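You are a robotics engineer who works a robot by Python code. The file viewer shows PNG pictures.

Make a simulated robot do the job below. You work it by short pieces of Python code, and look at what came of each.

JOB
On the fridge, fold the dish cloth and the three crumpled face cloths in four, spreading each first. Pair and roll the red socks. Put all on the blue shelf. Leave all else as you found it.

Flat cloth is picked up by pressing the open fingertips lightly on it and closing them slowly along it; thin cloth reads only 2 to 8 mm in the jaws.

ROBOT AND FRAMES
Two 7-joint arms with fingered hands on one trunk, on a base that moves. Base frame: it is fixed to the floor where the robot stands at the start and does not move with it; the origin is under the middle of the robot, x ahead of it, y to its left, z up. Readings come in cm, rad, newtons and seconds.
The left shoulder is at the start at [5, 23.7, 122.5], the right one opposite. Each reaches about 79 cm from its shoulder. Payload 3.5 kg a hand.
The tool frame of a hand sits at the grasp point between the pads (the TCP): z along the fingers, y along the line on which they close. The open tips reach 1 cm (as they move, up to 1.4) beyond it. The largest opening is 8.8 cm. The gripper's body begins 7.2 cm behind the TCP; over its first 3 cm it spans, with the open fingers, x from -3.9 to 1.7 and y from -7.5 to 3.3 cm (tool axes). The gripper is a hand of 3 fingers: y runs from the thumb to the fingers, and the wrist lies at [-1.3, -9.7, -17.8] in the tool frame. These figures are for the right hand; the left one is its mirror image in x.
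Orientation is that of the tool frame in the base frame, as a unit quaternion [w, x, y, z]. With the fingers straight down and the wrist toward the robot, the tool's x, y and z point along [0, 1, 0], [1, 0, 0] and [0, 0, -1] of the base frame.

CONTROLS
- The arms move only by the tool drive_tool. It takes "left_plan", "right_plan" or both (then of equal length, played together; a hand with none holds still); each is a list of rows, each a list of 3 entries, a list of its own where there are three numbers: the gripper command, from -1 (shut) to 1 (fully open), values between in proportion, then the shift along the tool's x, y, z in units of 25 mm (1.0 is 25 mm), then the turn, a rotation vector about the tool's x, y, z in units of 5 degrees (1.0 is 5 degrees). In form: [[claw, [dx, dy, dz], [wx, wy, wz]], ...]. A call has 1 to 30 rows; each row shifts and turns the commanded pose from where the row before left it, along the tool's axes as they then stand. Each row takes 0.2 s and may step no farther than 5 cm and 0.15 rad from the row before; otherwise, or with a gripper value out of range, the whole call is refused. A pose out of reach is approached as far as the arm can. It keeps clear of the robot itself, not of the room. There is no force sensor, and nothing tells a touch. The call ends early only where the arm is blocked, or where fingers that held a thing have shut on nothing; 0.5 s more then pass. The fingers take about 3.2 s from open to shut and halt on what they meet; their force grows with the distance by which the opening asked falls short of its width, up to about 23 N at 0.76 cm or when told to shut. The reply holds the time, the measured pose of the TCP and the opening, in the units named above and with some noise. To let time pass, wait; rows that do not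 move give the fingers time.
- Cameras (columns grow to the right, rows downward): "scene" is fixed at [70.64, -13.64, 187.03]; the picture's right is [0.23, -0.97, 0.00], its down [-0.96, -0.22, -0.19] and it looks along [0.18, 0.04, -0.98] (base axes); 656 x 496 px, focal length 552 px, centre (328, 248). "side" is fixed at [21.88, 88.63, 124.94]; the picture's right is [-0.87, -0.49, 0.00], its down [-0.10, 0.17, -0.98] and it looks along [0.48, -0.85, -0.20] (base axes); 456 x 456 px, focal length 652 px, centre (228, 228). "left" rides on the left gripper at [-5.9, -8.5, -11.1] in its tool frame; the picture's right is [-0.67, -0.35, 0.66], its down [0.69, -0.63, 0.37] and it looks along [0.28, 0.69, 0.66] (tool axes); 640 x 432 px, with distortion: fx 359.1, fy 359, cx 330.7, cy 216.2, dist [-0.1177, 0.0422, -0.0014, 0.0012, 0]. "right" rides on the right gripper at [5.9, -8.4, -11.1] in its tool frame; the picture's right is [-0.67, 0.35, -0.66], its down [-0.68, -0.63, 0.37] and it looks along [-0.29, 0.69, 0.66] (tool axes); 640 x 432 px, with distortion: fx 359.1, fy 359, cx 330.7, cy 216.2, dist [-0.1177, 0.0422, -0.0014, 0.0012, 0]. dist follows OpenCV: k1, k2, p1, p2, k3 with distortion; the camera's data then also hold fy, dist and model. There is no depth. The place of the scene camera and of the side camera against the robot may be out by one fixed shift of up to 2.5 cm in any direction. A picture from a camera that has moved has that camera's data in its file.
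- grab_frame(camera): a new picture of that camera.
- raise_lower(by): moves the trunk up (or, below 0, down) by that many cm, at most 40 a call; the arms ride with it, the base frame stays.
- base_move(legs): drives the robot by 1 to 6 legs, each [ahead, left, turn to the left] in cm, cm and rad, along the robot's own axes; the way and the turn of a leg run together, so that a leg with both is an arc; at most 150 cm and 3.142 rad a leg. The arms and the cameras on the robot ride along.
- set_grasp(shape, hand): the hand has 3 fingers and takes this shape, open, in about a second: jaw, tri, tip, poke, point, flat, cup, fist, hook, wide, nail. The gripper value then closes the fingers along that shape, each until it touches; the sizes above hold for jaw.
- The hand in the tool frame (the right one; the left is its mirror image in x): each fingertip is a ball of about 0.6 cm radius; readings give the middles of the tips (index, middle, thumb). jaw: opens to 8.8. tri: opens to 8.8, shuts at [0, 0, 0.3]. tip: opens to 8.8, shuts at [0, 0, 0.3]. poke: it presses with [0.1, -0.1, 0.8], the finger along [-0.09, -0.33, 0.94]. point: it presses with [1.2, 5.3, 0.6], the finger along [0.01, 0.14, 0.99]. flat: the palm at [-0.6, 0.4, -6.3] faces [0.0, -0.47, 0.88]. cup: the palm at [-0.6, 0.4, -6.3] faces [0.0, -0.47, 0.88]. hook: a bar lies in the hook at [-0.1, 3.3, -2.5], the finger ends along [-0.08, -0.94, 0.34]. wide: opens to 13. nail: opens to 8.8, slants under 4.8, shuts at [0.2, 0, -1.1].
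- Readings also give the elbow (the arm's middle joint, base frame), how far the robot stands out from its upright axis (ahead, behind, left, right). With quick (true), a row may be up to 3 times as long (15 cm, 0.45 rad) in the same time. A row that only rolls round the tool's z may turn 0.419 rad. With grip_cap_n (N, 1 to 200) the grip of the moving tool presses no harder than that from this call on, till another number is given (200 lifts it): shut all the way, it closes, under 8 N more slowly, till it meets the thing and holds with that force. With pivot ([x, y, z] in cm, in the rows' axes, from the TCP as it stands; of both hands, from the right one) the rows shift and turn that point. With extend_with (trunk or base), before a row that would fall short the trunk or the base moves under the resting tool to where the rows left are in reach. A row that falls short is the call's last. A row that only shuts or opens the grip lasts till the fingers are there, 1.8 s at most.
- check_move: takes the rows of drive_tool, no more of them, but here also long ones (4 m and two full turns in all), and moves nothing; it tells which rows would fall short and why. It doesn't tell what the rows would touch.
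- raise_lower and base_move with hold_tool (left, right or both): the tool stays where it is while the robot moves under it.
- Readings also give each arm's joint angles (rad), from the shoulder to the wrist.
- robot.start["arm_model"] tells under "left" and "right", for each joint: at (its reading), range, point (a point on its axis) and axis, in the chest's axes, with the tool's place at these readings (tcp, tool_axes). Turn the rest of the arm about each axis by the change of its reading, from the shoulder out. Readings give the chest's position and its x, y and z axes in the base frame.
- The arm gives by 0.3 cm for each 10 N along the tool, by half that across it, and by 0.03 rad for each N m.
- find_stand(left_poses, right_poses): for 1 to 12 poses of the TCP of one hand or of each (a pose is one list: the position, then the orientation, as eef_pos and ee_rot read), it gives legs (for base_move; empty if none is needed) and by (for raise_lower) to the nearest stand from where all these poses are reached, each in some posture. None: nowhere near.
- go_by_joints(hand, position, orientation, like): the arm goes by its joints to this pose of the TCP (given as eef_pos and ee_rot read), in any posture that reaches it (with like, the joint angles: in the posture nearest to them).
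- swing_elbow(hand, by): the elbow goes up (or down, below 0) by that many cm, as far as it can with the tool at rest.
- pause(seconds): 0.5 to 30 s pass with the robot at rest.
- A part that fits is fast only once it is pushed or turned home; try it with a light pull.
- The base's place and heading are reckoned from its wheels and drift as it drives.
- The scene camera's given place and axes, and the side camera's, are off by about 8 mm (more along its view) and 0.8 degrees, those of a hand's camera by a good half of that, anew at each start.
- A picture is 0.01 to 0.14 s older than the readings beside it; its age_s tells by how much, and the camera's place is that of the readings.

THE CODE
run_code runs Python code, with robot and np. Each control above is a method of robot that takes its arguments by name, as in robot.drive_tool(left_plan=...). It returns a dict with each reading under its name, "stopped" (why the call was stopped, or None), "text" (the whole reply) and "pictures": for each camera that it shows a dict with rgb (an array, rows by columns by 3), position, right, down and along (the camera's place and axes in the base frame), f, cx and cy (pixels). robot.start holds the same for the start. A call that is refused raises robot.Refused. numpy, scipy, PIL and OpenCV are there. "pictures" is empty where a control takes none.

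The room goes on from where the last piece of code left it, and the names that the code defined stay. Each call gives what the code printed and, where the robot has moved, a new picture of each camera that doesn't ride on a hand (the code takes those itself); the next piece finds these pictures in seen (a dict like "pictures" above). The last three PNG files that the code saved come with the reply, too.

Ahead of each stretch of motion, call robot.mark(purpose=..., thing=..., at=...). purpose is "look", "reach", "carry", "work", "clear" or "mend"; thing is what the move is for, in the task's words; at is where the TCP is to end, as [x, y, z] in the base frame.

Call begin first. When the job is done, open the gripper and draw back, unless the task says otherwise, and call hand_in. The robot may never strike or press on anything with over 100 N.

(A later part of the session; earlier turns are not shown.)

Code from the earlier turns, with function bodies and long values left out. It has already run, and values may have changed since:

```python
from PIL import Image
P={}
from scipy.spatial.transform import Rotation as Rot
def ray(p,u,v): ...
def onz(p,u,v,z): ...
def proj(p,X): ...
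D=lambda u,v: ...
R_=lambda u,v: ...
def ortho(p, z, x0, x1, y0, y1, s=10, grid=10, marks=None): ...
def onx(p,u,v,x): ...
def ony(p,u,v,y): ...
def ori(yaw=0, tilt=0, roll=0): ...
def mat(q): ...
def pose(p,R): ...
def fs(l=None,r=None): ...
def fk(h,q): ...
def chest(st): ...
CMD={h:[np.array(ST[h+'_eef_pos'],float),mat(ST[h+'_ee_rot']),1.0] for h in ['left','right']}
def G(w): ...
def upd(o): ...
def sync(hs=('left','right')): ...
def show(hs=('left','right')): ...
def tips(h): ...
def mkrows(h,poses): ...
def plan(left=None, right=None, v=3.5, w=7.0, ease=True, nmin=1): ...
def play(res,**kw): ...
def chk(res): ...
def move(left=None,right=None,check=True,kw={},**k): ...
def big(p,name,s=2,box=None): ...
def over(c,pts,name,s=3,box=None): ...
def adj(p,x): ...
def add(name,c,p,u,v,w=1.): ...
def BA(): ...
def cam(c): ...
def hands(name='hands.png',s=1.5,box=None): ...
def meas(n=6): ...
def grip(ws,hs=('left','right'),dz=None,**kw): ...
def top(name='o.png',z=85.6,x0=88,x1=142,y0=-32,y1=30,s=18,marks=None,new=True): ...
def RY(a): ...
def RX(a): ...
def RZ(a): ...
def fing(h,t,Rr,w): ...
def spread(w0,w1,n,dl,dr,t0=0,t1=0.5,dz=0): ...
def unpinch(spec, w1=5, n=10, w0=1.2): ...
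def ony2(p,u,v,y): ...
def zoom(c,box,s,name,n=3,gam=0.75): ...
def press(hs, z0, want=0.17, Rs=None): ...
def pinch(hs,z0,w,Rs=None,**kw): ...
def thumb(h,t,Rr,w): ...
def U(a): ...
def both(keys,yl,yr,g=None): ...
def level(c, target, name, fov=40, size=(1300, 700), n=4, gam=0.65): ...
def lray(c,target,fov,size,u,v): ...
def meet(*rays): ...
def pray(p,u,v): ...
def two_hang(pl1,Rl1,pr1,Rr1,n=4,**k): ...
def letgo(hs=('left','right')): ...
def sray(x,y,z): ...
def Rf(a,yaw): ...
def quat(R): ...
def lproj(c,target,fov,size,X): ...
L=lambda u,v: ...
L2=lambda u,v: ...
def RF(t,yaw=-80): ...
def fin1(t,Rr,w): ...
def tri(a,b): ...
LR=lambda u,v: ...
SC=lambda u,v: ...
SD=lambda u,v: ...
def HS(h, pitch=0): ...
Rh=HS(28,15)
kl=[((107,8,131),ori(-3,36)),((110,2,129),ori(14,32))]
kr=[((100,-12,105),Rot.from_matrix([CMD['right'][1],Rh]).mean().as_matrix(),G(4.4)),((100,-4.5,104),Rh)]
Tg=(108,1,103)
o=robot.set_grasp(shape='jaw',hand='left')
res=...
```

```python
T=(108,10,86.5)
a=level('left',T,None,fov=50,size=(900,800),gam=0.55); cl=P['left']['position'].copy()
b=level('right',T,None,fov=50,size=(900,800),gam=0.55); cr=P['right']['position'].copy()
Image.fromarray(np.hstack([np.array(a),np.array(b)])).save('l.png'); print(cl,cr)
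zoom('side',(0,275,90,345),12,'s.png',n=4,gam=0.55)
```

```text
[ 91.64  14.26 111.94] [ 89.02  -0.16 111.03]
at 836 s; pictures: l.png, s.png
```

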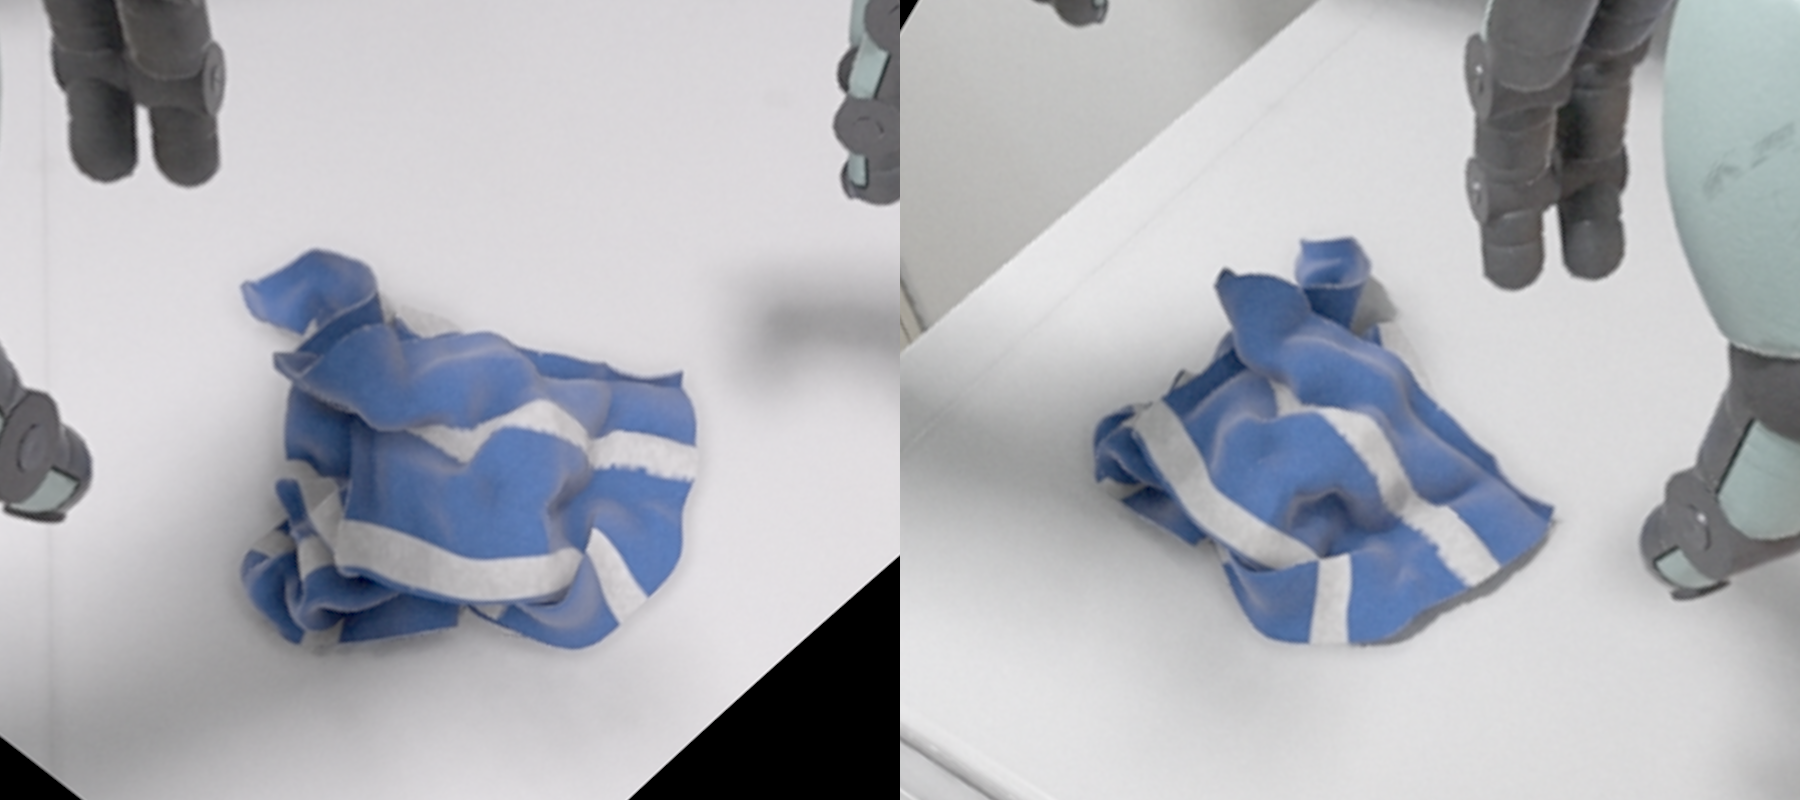

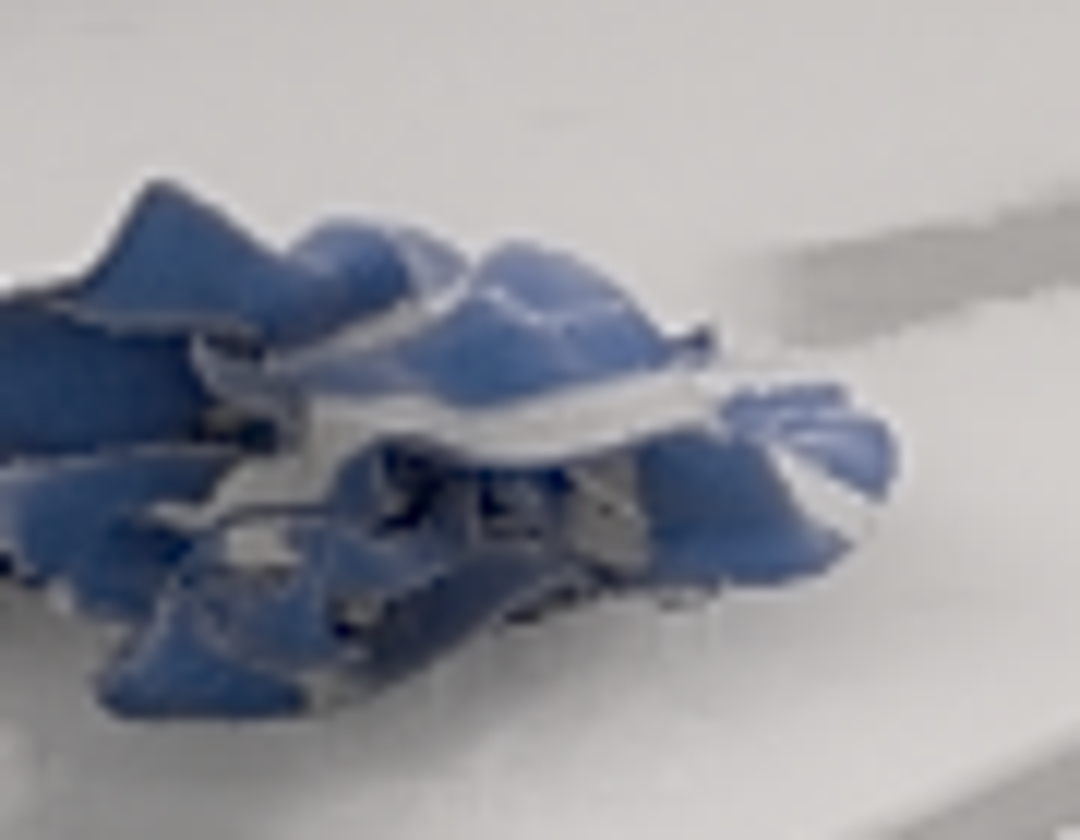

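```python
def tri(a,b): return meet(lray(cl,T,50,(900,800),*a),lray(cr,T,50,(900,800),*b))
for n,a,b in [('D',(682,372),(652,504)),('stripeA end1',(697,450),(600,568)),('stripeA end2',(693,480),(570,587)),('stripeB end',(648,597),(448,643)),('peak',(275,354),(325,270)),('B',(244,284),(402,240)),('curl top',(318,250),(455,238)),('curl right',(378,290),(468,275)),('curl near',(345,312),(435,287)),('curl low',(272,322),(397,268)),('D hem',(605,365),(590,458)),('stripeA mid',(592,440),(515,505))]:
    print(n,tri(a,b))
a=level('left',(112,14,87),None,fov=16,size=(800,700),gam=0.55); b=level('right',(112,14,87),None,fov=16,size=(800,700),gam=0.55)
Image.fromarray(np.hstack([np.array(a),np.array(b)])).save('l.png')
```

```text
D (array([107.16,   2.48,  86.51]), [0.01, 0.01])
stripeA end1 (array([104.43,   3.05,  86.28]), [0.0, 0.0])
stripeA end2 (array([103.46,   3.58,  86.26]), [0.02, 0.02])
stripeB end (array([100.51,   6.04,  85.59]), [0.02, 0.02])
peak (array([108.57,  14.98,  89.85]), [0.04, 0.04])
B (array([114.48,  15.64,  86.5 ]), [0.04, 0.04])
curl top (array([113.94,  12.98,  88.03]), [0.02, 0.02])
curl right (array([111.71,  11.4 ,  88.37]), [0.22, 0.22])
curl near (array([111.58,  12.58,  87.57]), [0.09, 0.09])
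curl low (array([112.74,  14.94,  86.52]), [0.17, 0.17])
D hem (array([107.93,   4.84,  86.59]), [0.05, 0.05])
stripeA mid (array([105.3 ,   6.19,  86.51]), [0.14, 0.14])
at 836 s; pictures: l.png
```

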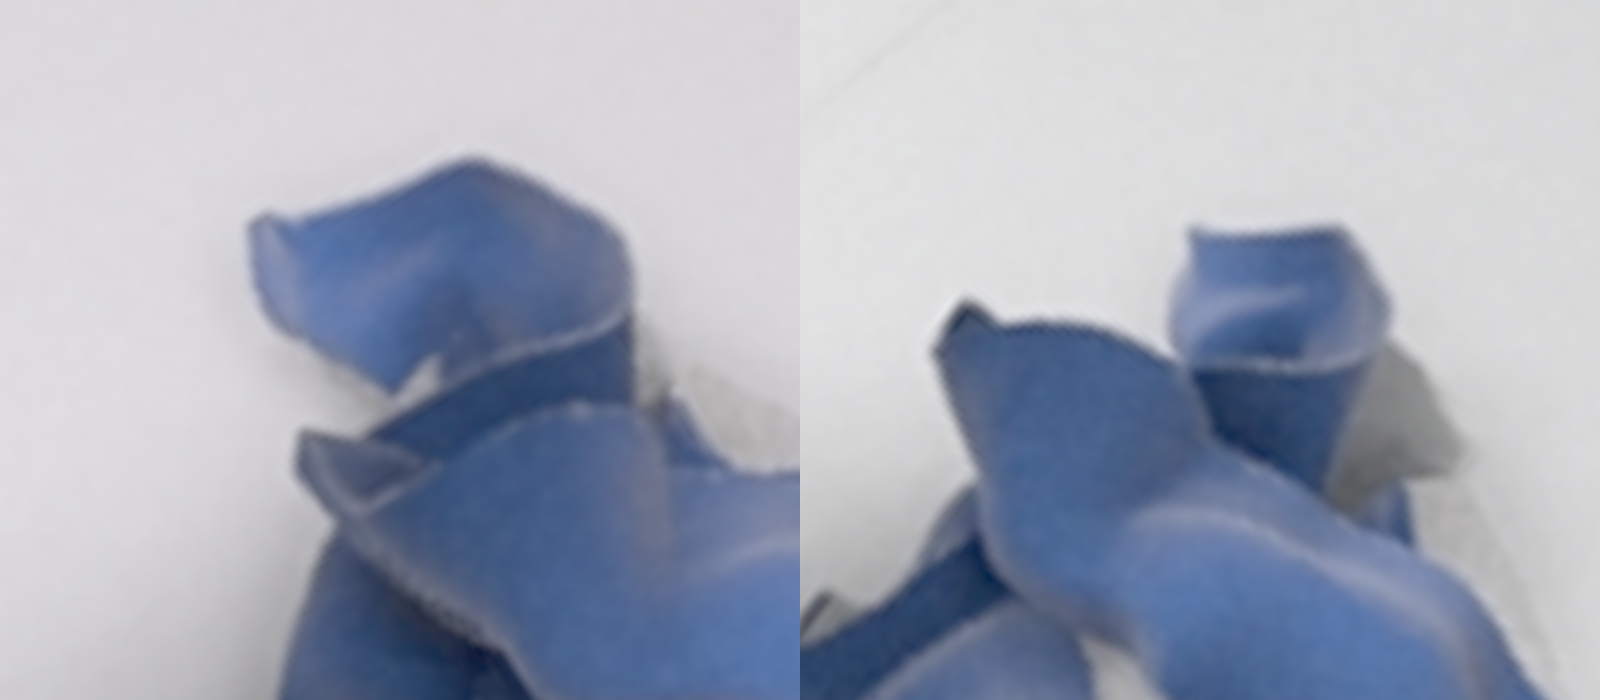

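```python
robot.mark(purpose='mend',thing='dish cloth',at=[106.5,4,86.2])
Rr=ori(18,2)
print([ (j['range']) for j in robot.start['arm_model']['right']['joints']] if 'joints' in robot.start['arm_model']['right'] else robot.start['arm_model']['right'].keys())
try:
    o=robot.go_by_joints(hand='right',position=[105,0,98],orientation=[float(a) for a in quat(Rr)],like=[0.9,0.8,-0.9,1.9,1.2,-1.4,1.0]); upd(o); print(o['stopped']); sync(['right'])
except robot.Refused as e: print(e)
show(['left','right'])
```

```text
dict_keys(['at', 'range', 'point', 'axis', 'slides', 'tcp', 'tool_axes'])
None
t 838.5 stopped None base [59.94, -0.04, -0.001] chest [59.0, 0.06, 123.35]
  left [102.07  17.01 100.97] err [ 0.07  0.01 -0.03] rot [-0.3 -0.2  0.2] w 5.12 elb [82.1, 48.2, 122.0] q [ 1.06  1.26 -1.13  2.33  1.15 -1.31  1.5 ]
  right [104.99  -0.05  98.  ] err [0. 0. 0.] rot [0. 0. 0.] w 4.78 elb [86.3, -29.1, 103.8] q [ 0.81  0.35 -0.79  1.95  1.01 -2.    1.5 ]
at 838 s; pictures: scene, side
```

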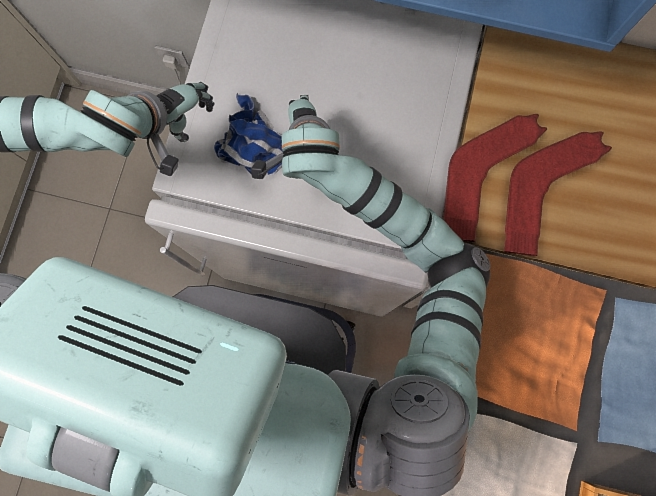

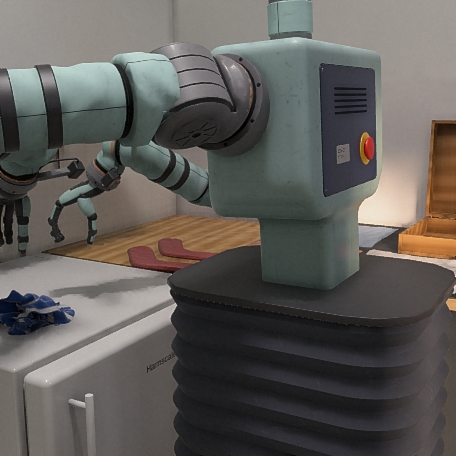

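```python
Rl=ori(-14,3); Rr=ori(14,2)
kl=[((112,15,95),Rl,G(3.4)),(thumb('left',(112.8,14.3,89),Rl,3.4))]
kr=[((106,3,93),Rr,G(3.6)),(thumb('right',(104.7,4.3,88.8),Rr,3.6))]
move(left=kl,right=kr,v=3); show(['left','right']); print(tips('left'),tips('right'))
a=level('left',(113.5,14,87),None,fov=40,size=(800,700),gam=0.55); b=level('right',(106.5,4,87),None,fov=45,size=(800,700),gam=0.55)
Image.fromarray(np.hstack([np.array(a),np.array(b)])).save('l.png')
```

```text
t 840.5 stopped None base [59.94, -0.04, -0.001] chest [59.07, 0.05, 123.35]
  left [115.06  13.74  89.17] err [ 0.02 -0.   -0.1 ] rot [-0.1  0.1 -0.1] w 3.18 elb [87.7, 39.7, 113.1] q [ 1.    0.82 -1.2   1.64  0.9  -1.09  1.32]
  right [107.02   5.03  88.99] err [-0.02  0.15 -0.04] rot [ 0.3 -0.1  0.1] w 3.58 elb [85.6, -24.9, 102.4] q [ 0.81  0.21 -0.95  1.62  0.69 -1.67  1.47]
[[117.11  12.69  88.88]
 [117.53  14.1   88.92]
 [112.86  14.28  88.75]] [[109.24   6.05  88.79]
 [109.6    4.76  88.72]
 [104.6    4.36  88.58]]
at 841 s; pictures: scene, side, l.png
```

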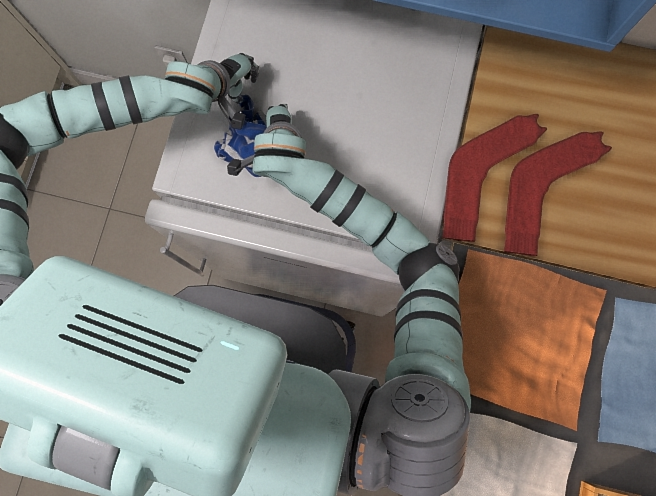

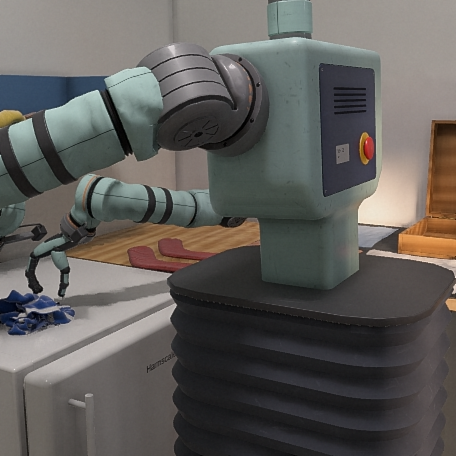

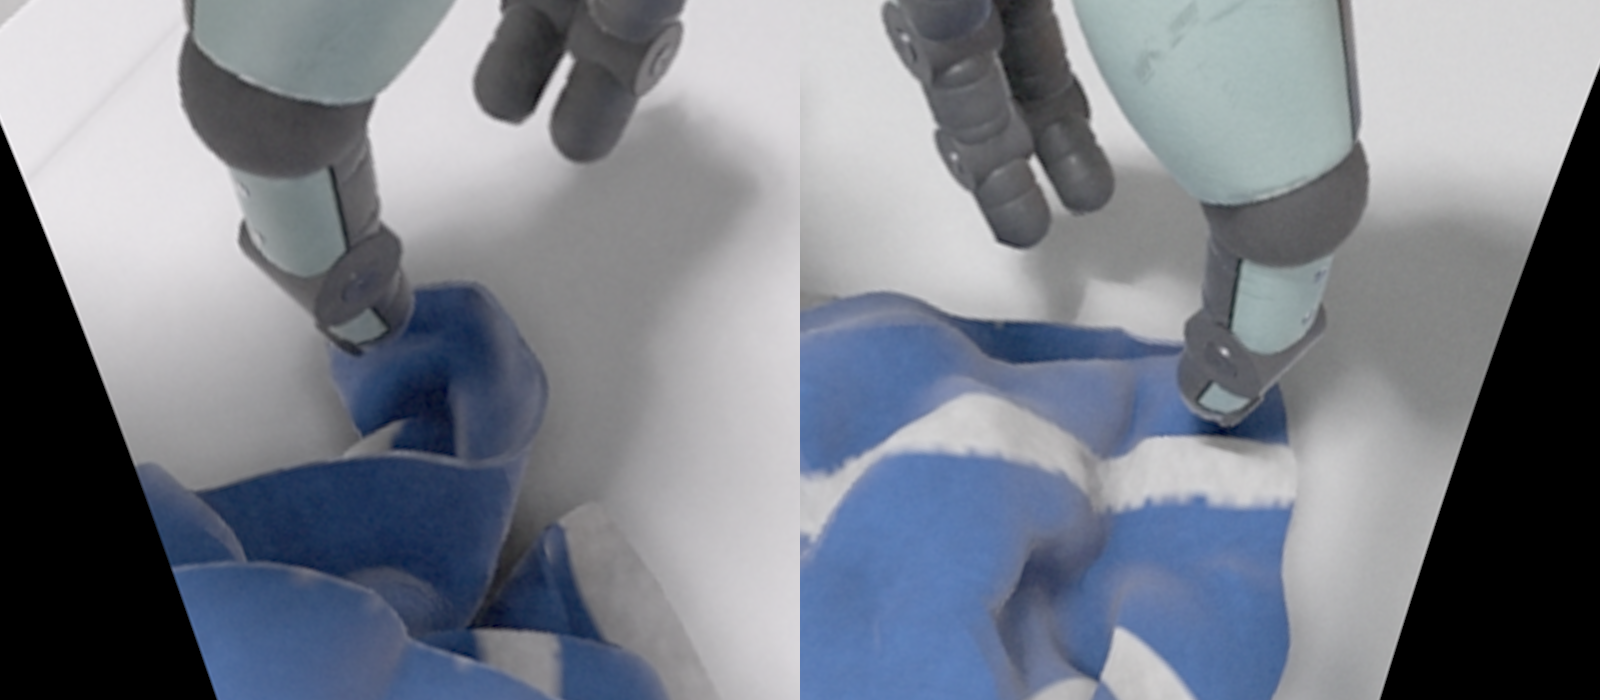

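```python
Rr=ori(6,1); Rl=ori(-10,1)
tl=np.array([112.7,13.95,86.15]); tr=np.array([105.2,4.1,86.08])
move(left=[thumb('left',tl,Rl,3.4)],right=[thumb('right',tr,Rr,3.6)],v=1.0); print(tips('left'),tips('right'))
a=level('left',(113.5,14,87),None,fov=50,size=(800,700),gam=0.55,n=2); b=level('right',(106.5,4,87),None,fov=55,size=(800,700),gam=0.55,n=2)
Image.fromarray(np.hstack([np.array(a),np.array(b)])).save('l.png'); show(['left','right'])
```

```text
[[117.12  12.55  85.97]
 [117.44  13.99  86.  ]
 [112.77  13.85  86.  ]] [[109.87   5.18  86.03]
 [110.06   3.85  85.95]
 [105.05   4.14  85.88]]
t 841.9 stopped None base [59.94, -0.04, -0.001] chest [59.05, 0.03, 123.32]
  left [115.01  13.46  86.34] err [ 0.03 -0.09 -0.  ] rot [-0.3  0.1 -0.2] w 3.18 elb [88.1, 38.3, 111.8] q [ 0.99  0.76 -1.23  1.56  0.88 -1.1   1.38]
  right [107.54   4.47  86.26] err [-0.06  0.12 -0.01] rot [ 0.3 -0.3  0.2] w 3.58 elb [84.9, -23.8, 101.7] q [ 0.79  0.17 -0.97  1.52  0.62 -1.68  1.59]
at 842 s; pictures: scene, side, l.png
```

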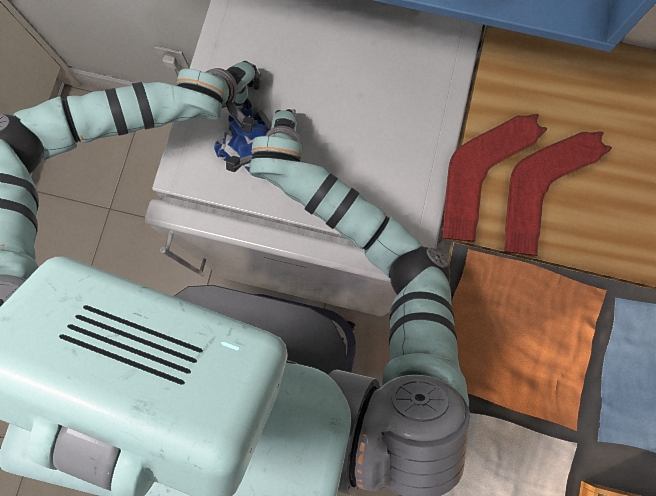

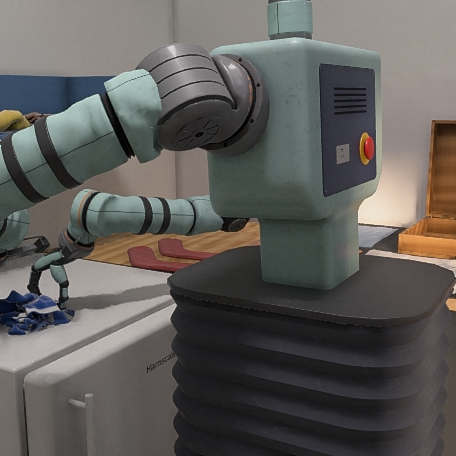

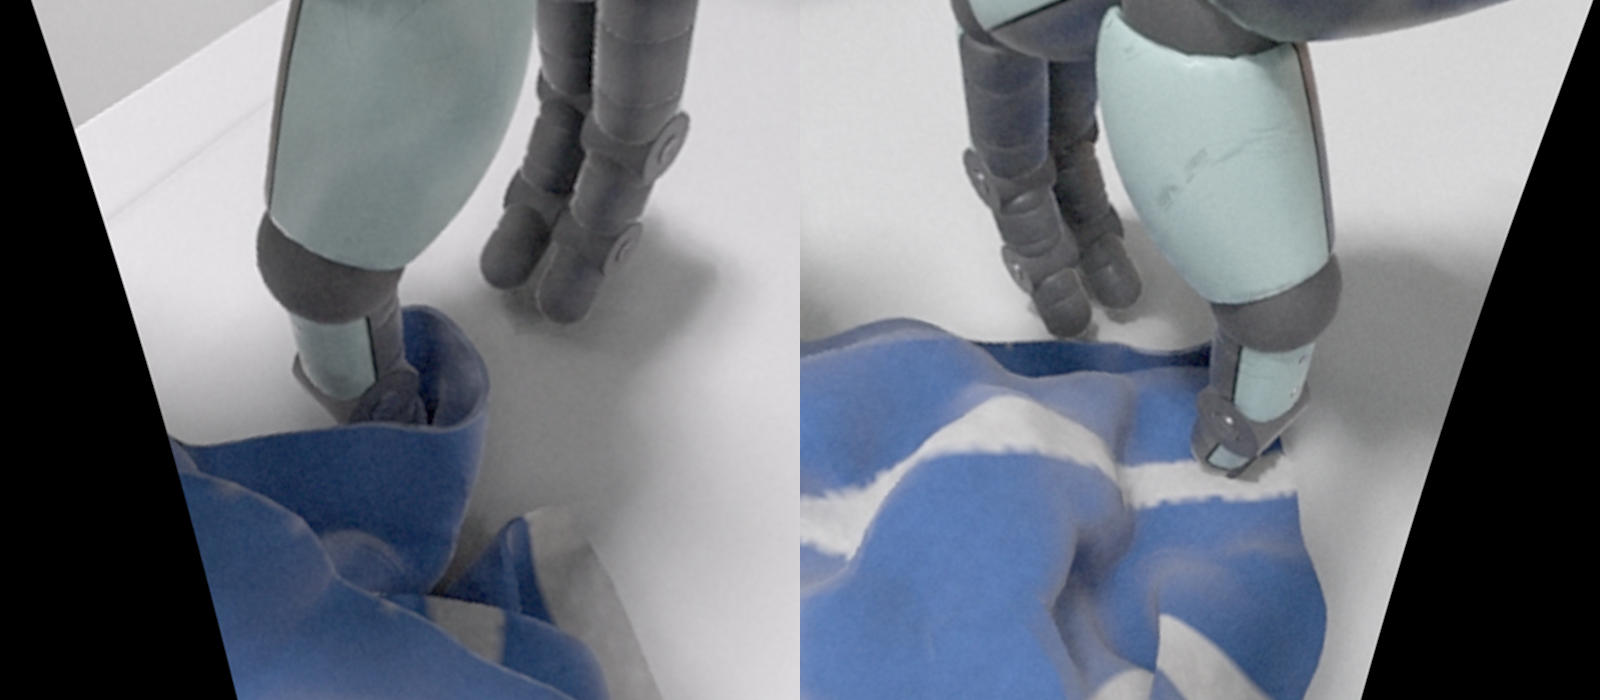

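```python
kl=[];kr=[]
for s in np.linspace(0,1,9)[1:]:
    kl.append(thumb('left',tl+[0.2*s,0,0.0],Rl,3.4-2.8*s)); kr.append(thumb('right',tr+[0.3*s,0,0.02*s],Rr,3.6-3.0*s))
kl+=[(kl[-1][0],Rl,-1)]*2; kr+=[(kr[-1][0],Rr,-1)]*2
play({'left':kl,'right':kr}); show(['left','right'])
move(left=[(CMD['left'][0]+[0,1,4],ori(-10,10))],right=[(CMD['right'][0]+[0,-1,4],ori(6,10))],v=1.8); show(['left','right'])
hands('hands.png',2.0,box=(120,100,520,432))
```

```text
t 844.9 stopped None base [59.94, -0.04, -0.001] chest [59.06, 0.04, 123.32]
  left [113.83  13.71  86.34] err [ 0.03 -0.08  0.02] rot [-0.2  0.  -0.2] w 0.36 elb [87.5, 39.1, 111.7] q [ 0.97  0.78 -1.22  1.62  0.86 -1.12  1.41]
  right [106.38   4.34  86.23] err [-0.03  0.14 -0.04] rot [ 0.3 -0.3  0.2] w 0.16 elb [84.2, -24.1, 101.1] q [ 0.76  0.17 -0.97  1.57  0.61 -1.71  1.61]
t 846.2 stopped None base [59.94, -0.04, -0.001] chest [59.06, 0.03, 123.28]
  left [113.89  14.72  90.27] err [ 0.09 -0.07 -0.05] rot [0.1 0.1 0.1] w 0.08 elb [85.9, 41.5, 112.1] q [ 0.92  0.87 -1.16  1.79  0.69 -1.16  1.52]
  right [106.38   3.31  90.29] err [-0.03  0.11  0.02] rot [0.3 0.  0.3] w 0.08 elb [83.9, -26.0, 100.8] q [ 0.73  0.23 -0.98  1.75  0.52 -1.77  1.66]
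at 846 s; pictures: scene, side, hands.png
```

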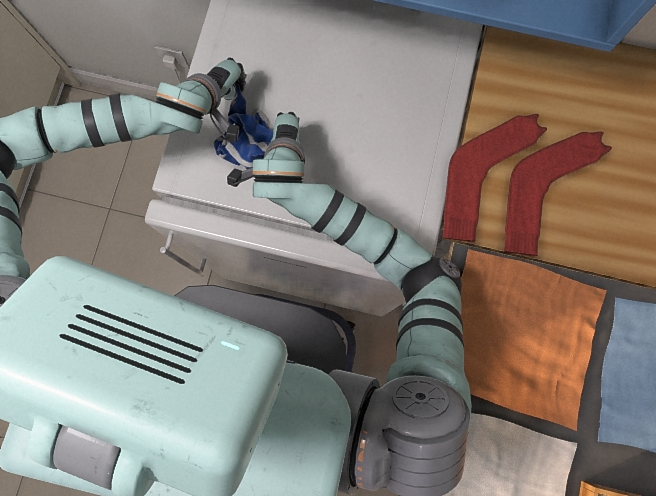

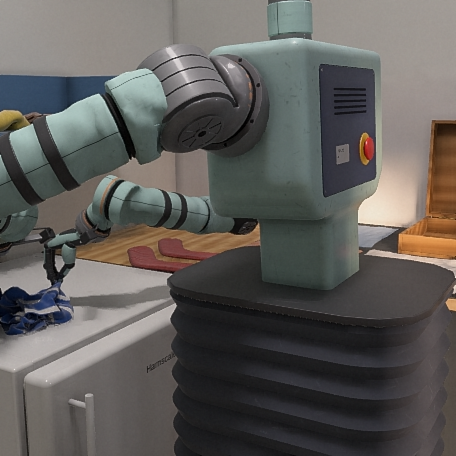

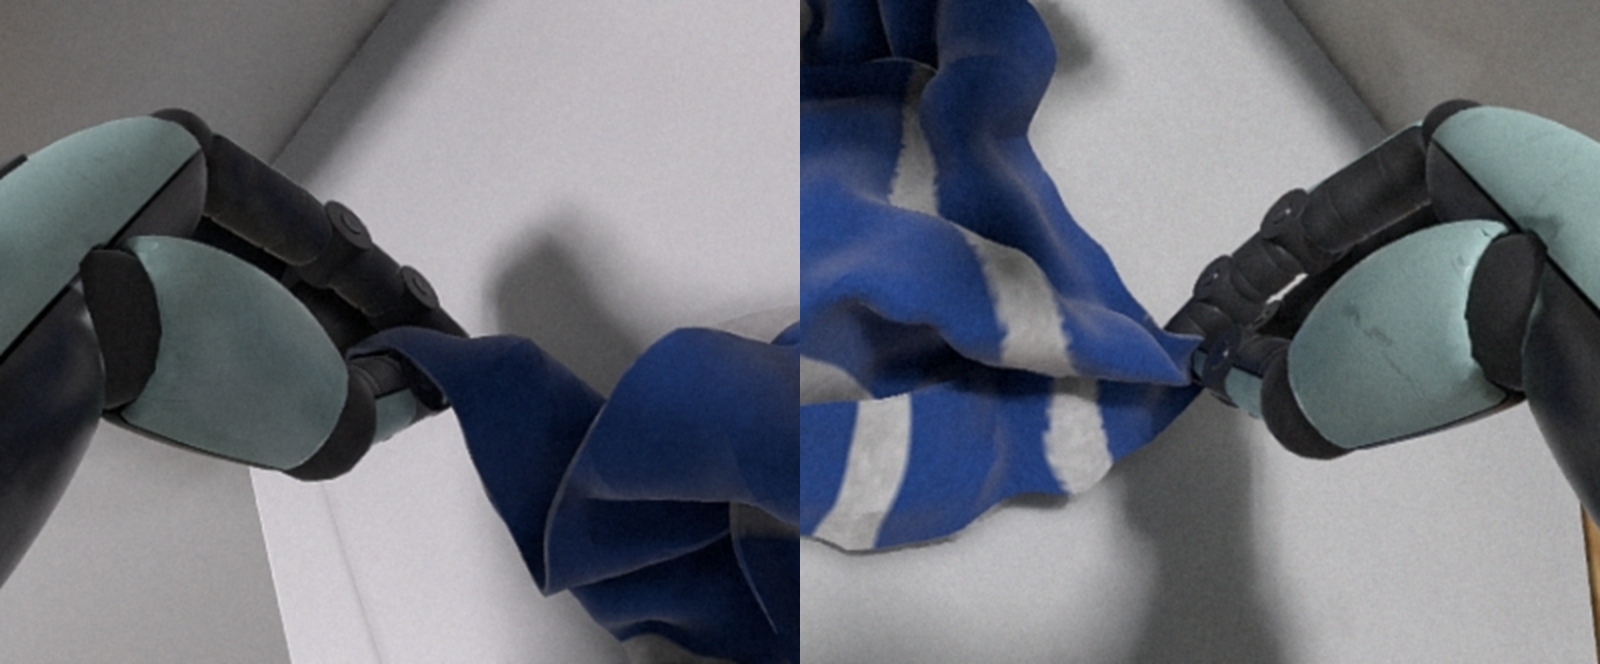

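```python
robot.mark(purpose='work',thing='dish cloth',at=[101,-12,117])
kl=[((110,15,100),ori(-8,18)),((104,14,111),ori(-4,26)),((101,12.6,117.5),ori(0,28))]
kr=[((105,-3,100),ori(5,18)),((102.5,-10,111),ori(3,26)),((101,-12.6,117.5),ori(0,28))]
move(left=kl,right=kr,v=2.6); show(['left','right'])
hands('hands.png',1.2); zoom('side',(0,80,200,330),4,'s.png',n=1); zoom('scene',(140,0,480,230),4,'c.png',n=1)
```

```text
left hand would fall short: row 12, 13, 14 (row 12: joint 4 at its end (1 is at the shoulder); short by 0.6 cm and 0.0 rad; the last pose is in reach with the trunk moved by -5.0 cm; with extend_with the robot looks for a place from which the rows are in reach)
right hand would fall short: row 13, 14 (row 13: the arm would meet the robot's body; short by 2.0 cm and 0.017 rad; the last pose is in reach with the trunk moved by -5.0 cm; with extend_with the robot looks for a place from which the rows are in reach)
left fingertips at the last pose, as now bent (base frame): [[101.6, 12.2, 117.4], [101.4, 13.5, 117.4], [101.0, 12.8, 117.4]]
right fingertips at the last pose, as now bent (base frame): [[101.4, -12.1, 117.4], [101.3, -13.6, 117.5], [101.2, -12.8, 117.6]]
Traceback (most recent call last):
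  File "code258", line 4, in <module>
    move(left=kl,right=kr,v=2.6); show(['left','right'])
    ~~~~^^^^^^^^^^^^^^^^^^^^^^^^
  File "code6", line 69, in move
    if check and not chk(res): raise RuntimeError('would fall short')
                               ^^^^^^^^^^^^^^^^^^^^^^^^^^^^^^^^^^^^^^
RuntimeError: would fall short
at 846 s; pictures: scene, side
```

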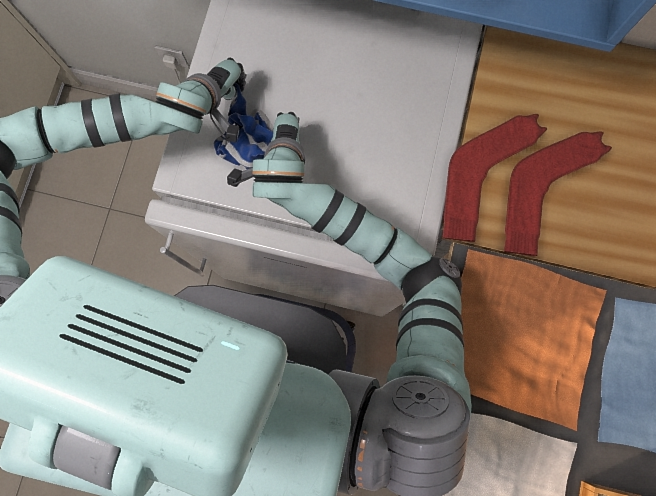

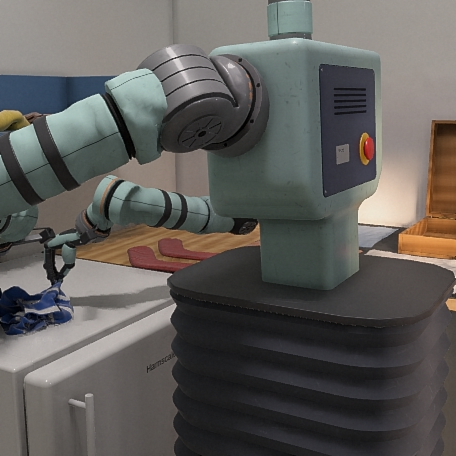

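```python
kl=[((110,15,100),ori(-10,12)),((106,14,111),ori(-12,14)),((103,12.6,117.5),ori(-14,14))]
kr=[((105,-3,100),ori(8,12)),((104,-10,111),ori(12,14)),((103,-12.6,117.5),ori(14,14))]
move(left=kl,right=kr,v=2.6); show(['left','right'])
hands('hands.png',1.2); zoom('side',(0,80,200,330),4,'s.png',n=1); zoom('scene',(140,0,480,230),4,'c.png',n=1)
```

```text
t 849.7 stopped None base [59.93, -0.04, -0.001] chest [59.04, -0.03, 123.22]
  left [102.95  12.38 117.55] err [-0.05 -0.22  0.05] rot [ 0.1 -0.1 -0.1] w 0.06 elb [85.8, 45.0, 128.1] q [ 1.4   1.19 -0.91  2.39  1.52 -1.73  1.82]
  right [102.89 -12.55 117.52] err [-0.11  0.05  0.02] rot [ 0.3 -0.2 -0.1] w 0.0 elb [88.7, -38.2, 113.0] q [ 0.99  0.7  -0.36  2.37  1.7  -2.46  1.85]
at 851 s; pictures: scene, side, hands.png, s.png, c.png
```

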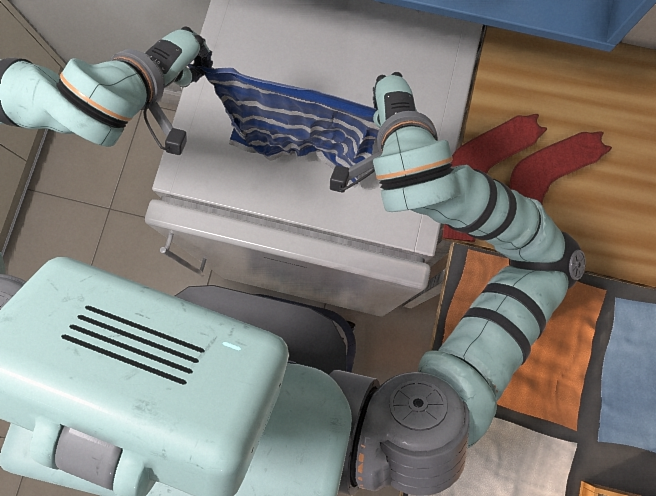

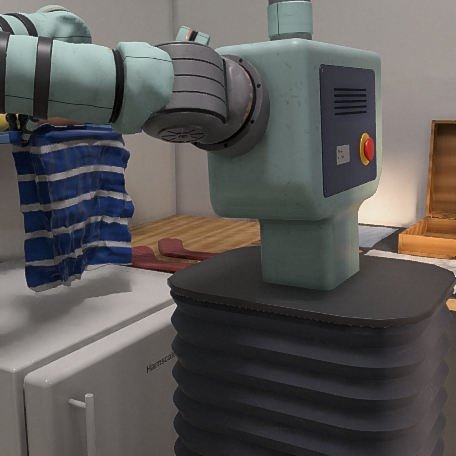

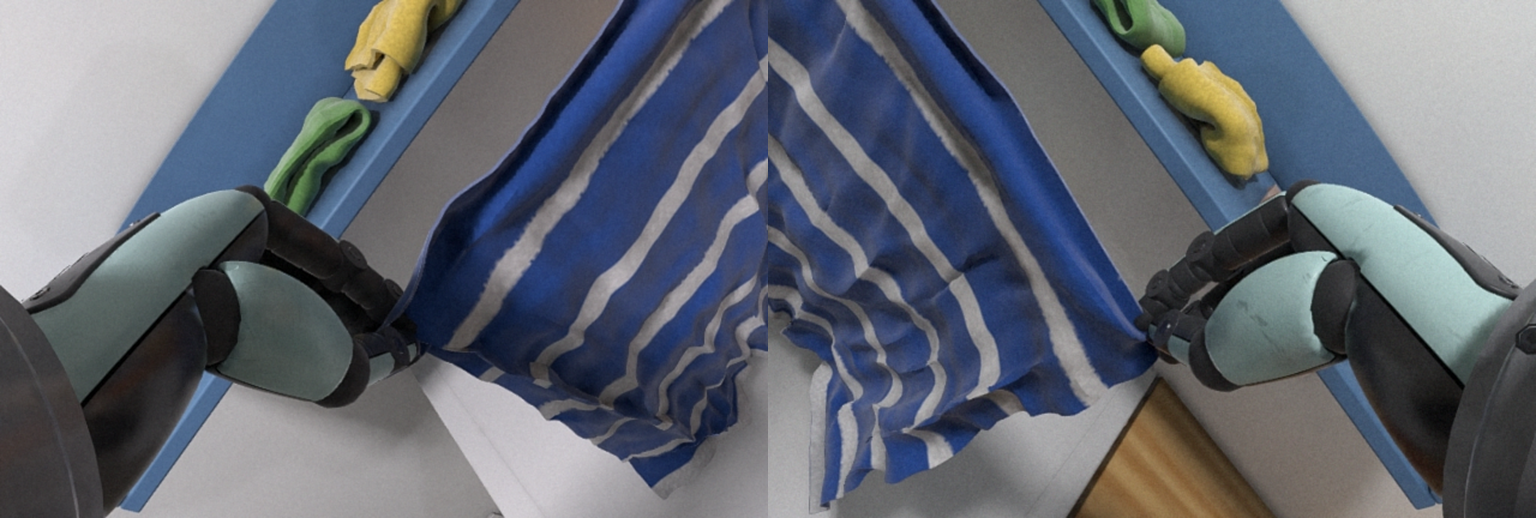

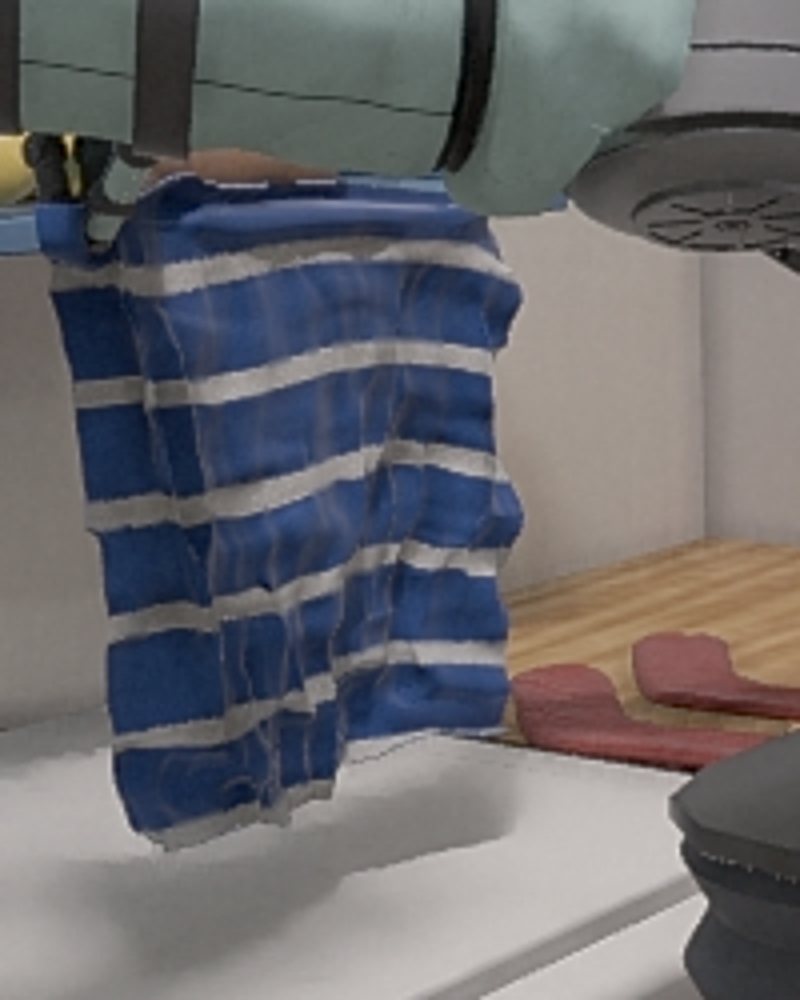

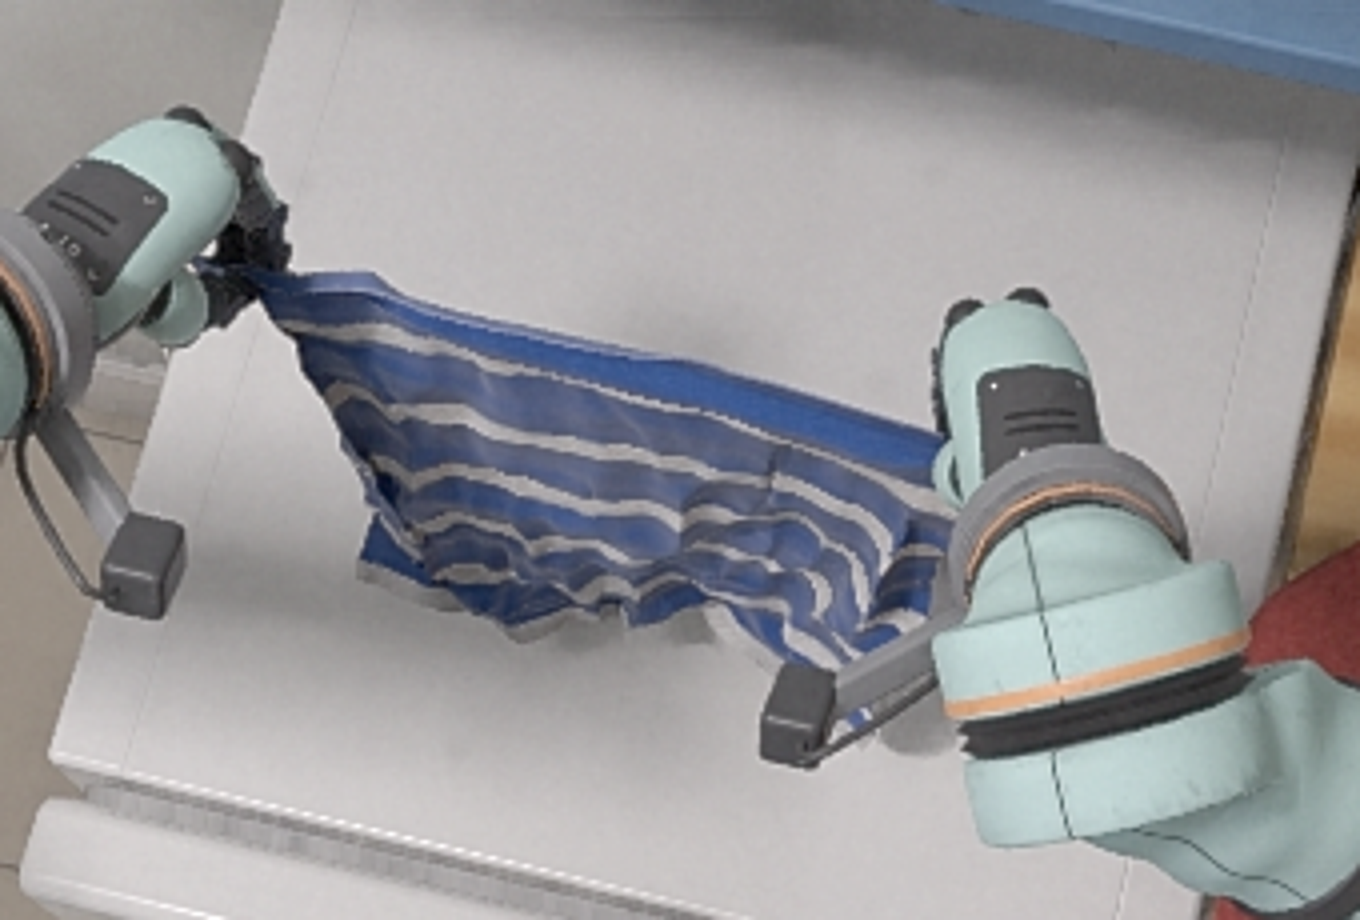

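```python
def sym(keys,yc=0,half=12.9):
    return dict(left=[((x,yc+half,z),ori(-a,t)) for x,z,a,t in keys],right=[((x,yc-half,z),ori(a,t)) for x,z,a,t in keys])
for x0,a,t in [(97,25,4),(97,30,-2),(98.5,22,4)]:
    keys=[(x0+1.5,117.2,a-3,t+2),(x0,115.6,a,t),(x0+2,113,a,t),(x0+6.5,108.8,a-5,t),(x0+12,103,14,4),(x0+18.5,96.3,8,4),(x0+24,90.8,3,3),(x0+28,87.8,0,2),(x0+29.5,87.0,0,2)]
    print(x0,a,t,chk(plan(**sym(keys),v=2.5)))
```

```text
97 25 4 True
97 30 -2 True
98.5 22 4 True
at 853 s; pictures: scene, side
```

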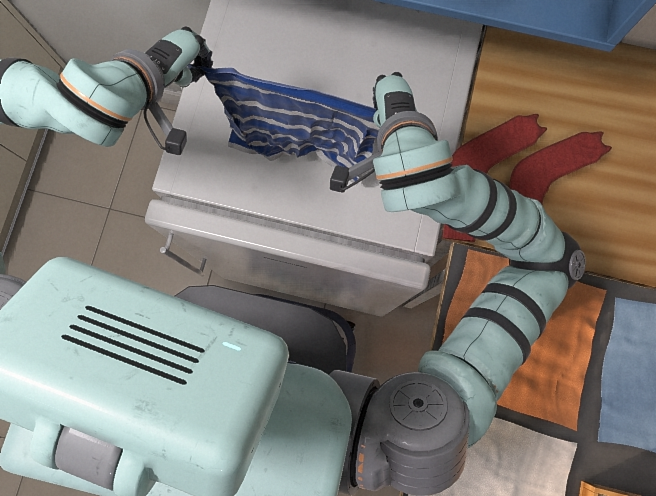

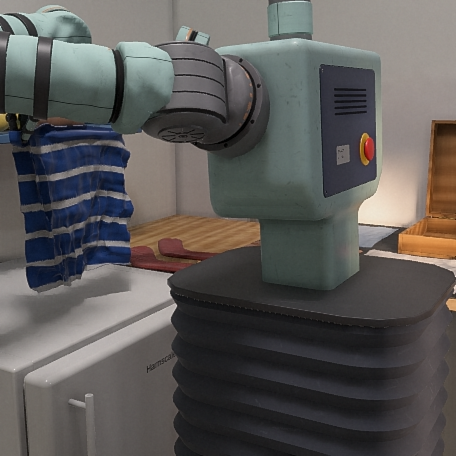

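```python
robot.mark(purpose='work',thing='dish cloth',at=[126,-13,87])
keys=[(98.8,117.2,22,6),(96.8,115.4,26,4),(98.5,113.2,24,4),(103.5,109.5,19,4),(109.5,103.6,14,4)]
move(**sym(keys),v=2.0); show(['left','right'])
hands('hands.png',1.2); zoom('side',(0,150,220,370),4,'s.png',n=1); top('o.png',z=85.6,x0=88,x1=132,y0=-28,y1=28,s=20)
```

```text
t 856.2 stopped None base [59.94, -0.04, -0.001] chest [59.05, -0.02, 123.3]
  left [109.43  12.59 103.7 ] err [-0.07 -0.31  0.1 ] rot [-0.2 -0.1 -0.3] w 0.04 elb [87.5, 42.9, 119.3] q [ 1.13  0.99 -1.02  2.06  1.24 -1.51  1.53]
  right [109.46 -12.69 103.65] err [-0.04  0.21  0.05] rot [0.7 0.1 0.2] w 0.0 elb [83.8, -33.0, 102.6] q [ 0.68  0.42 -0.33  2.04  1.16 -2.12  1.21]
at 857 s; pictures: scene, side, hands.png, s.png, o.png
```

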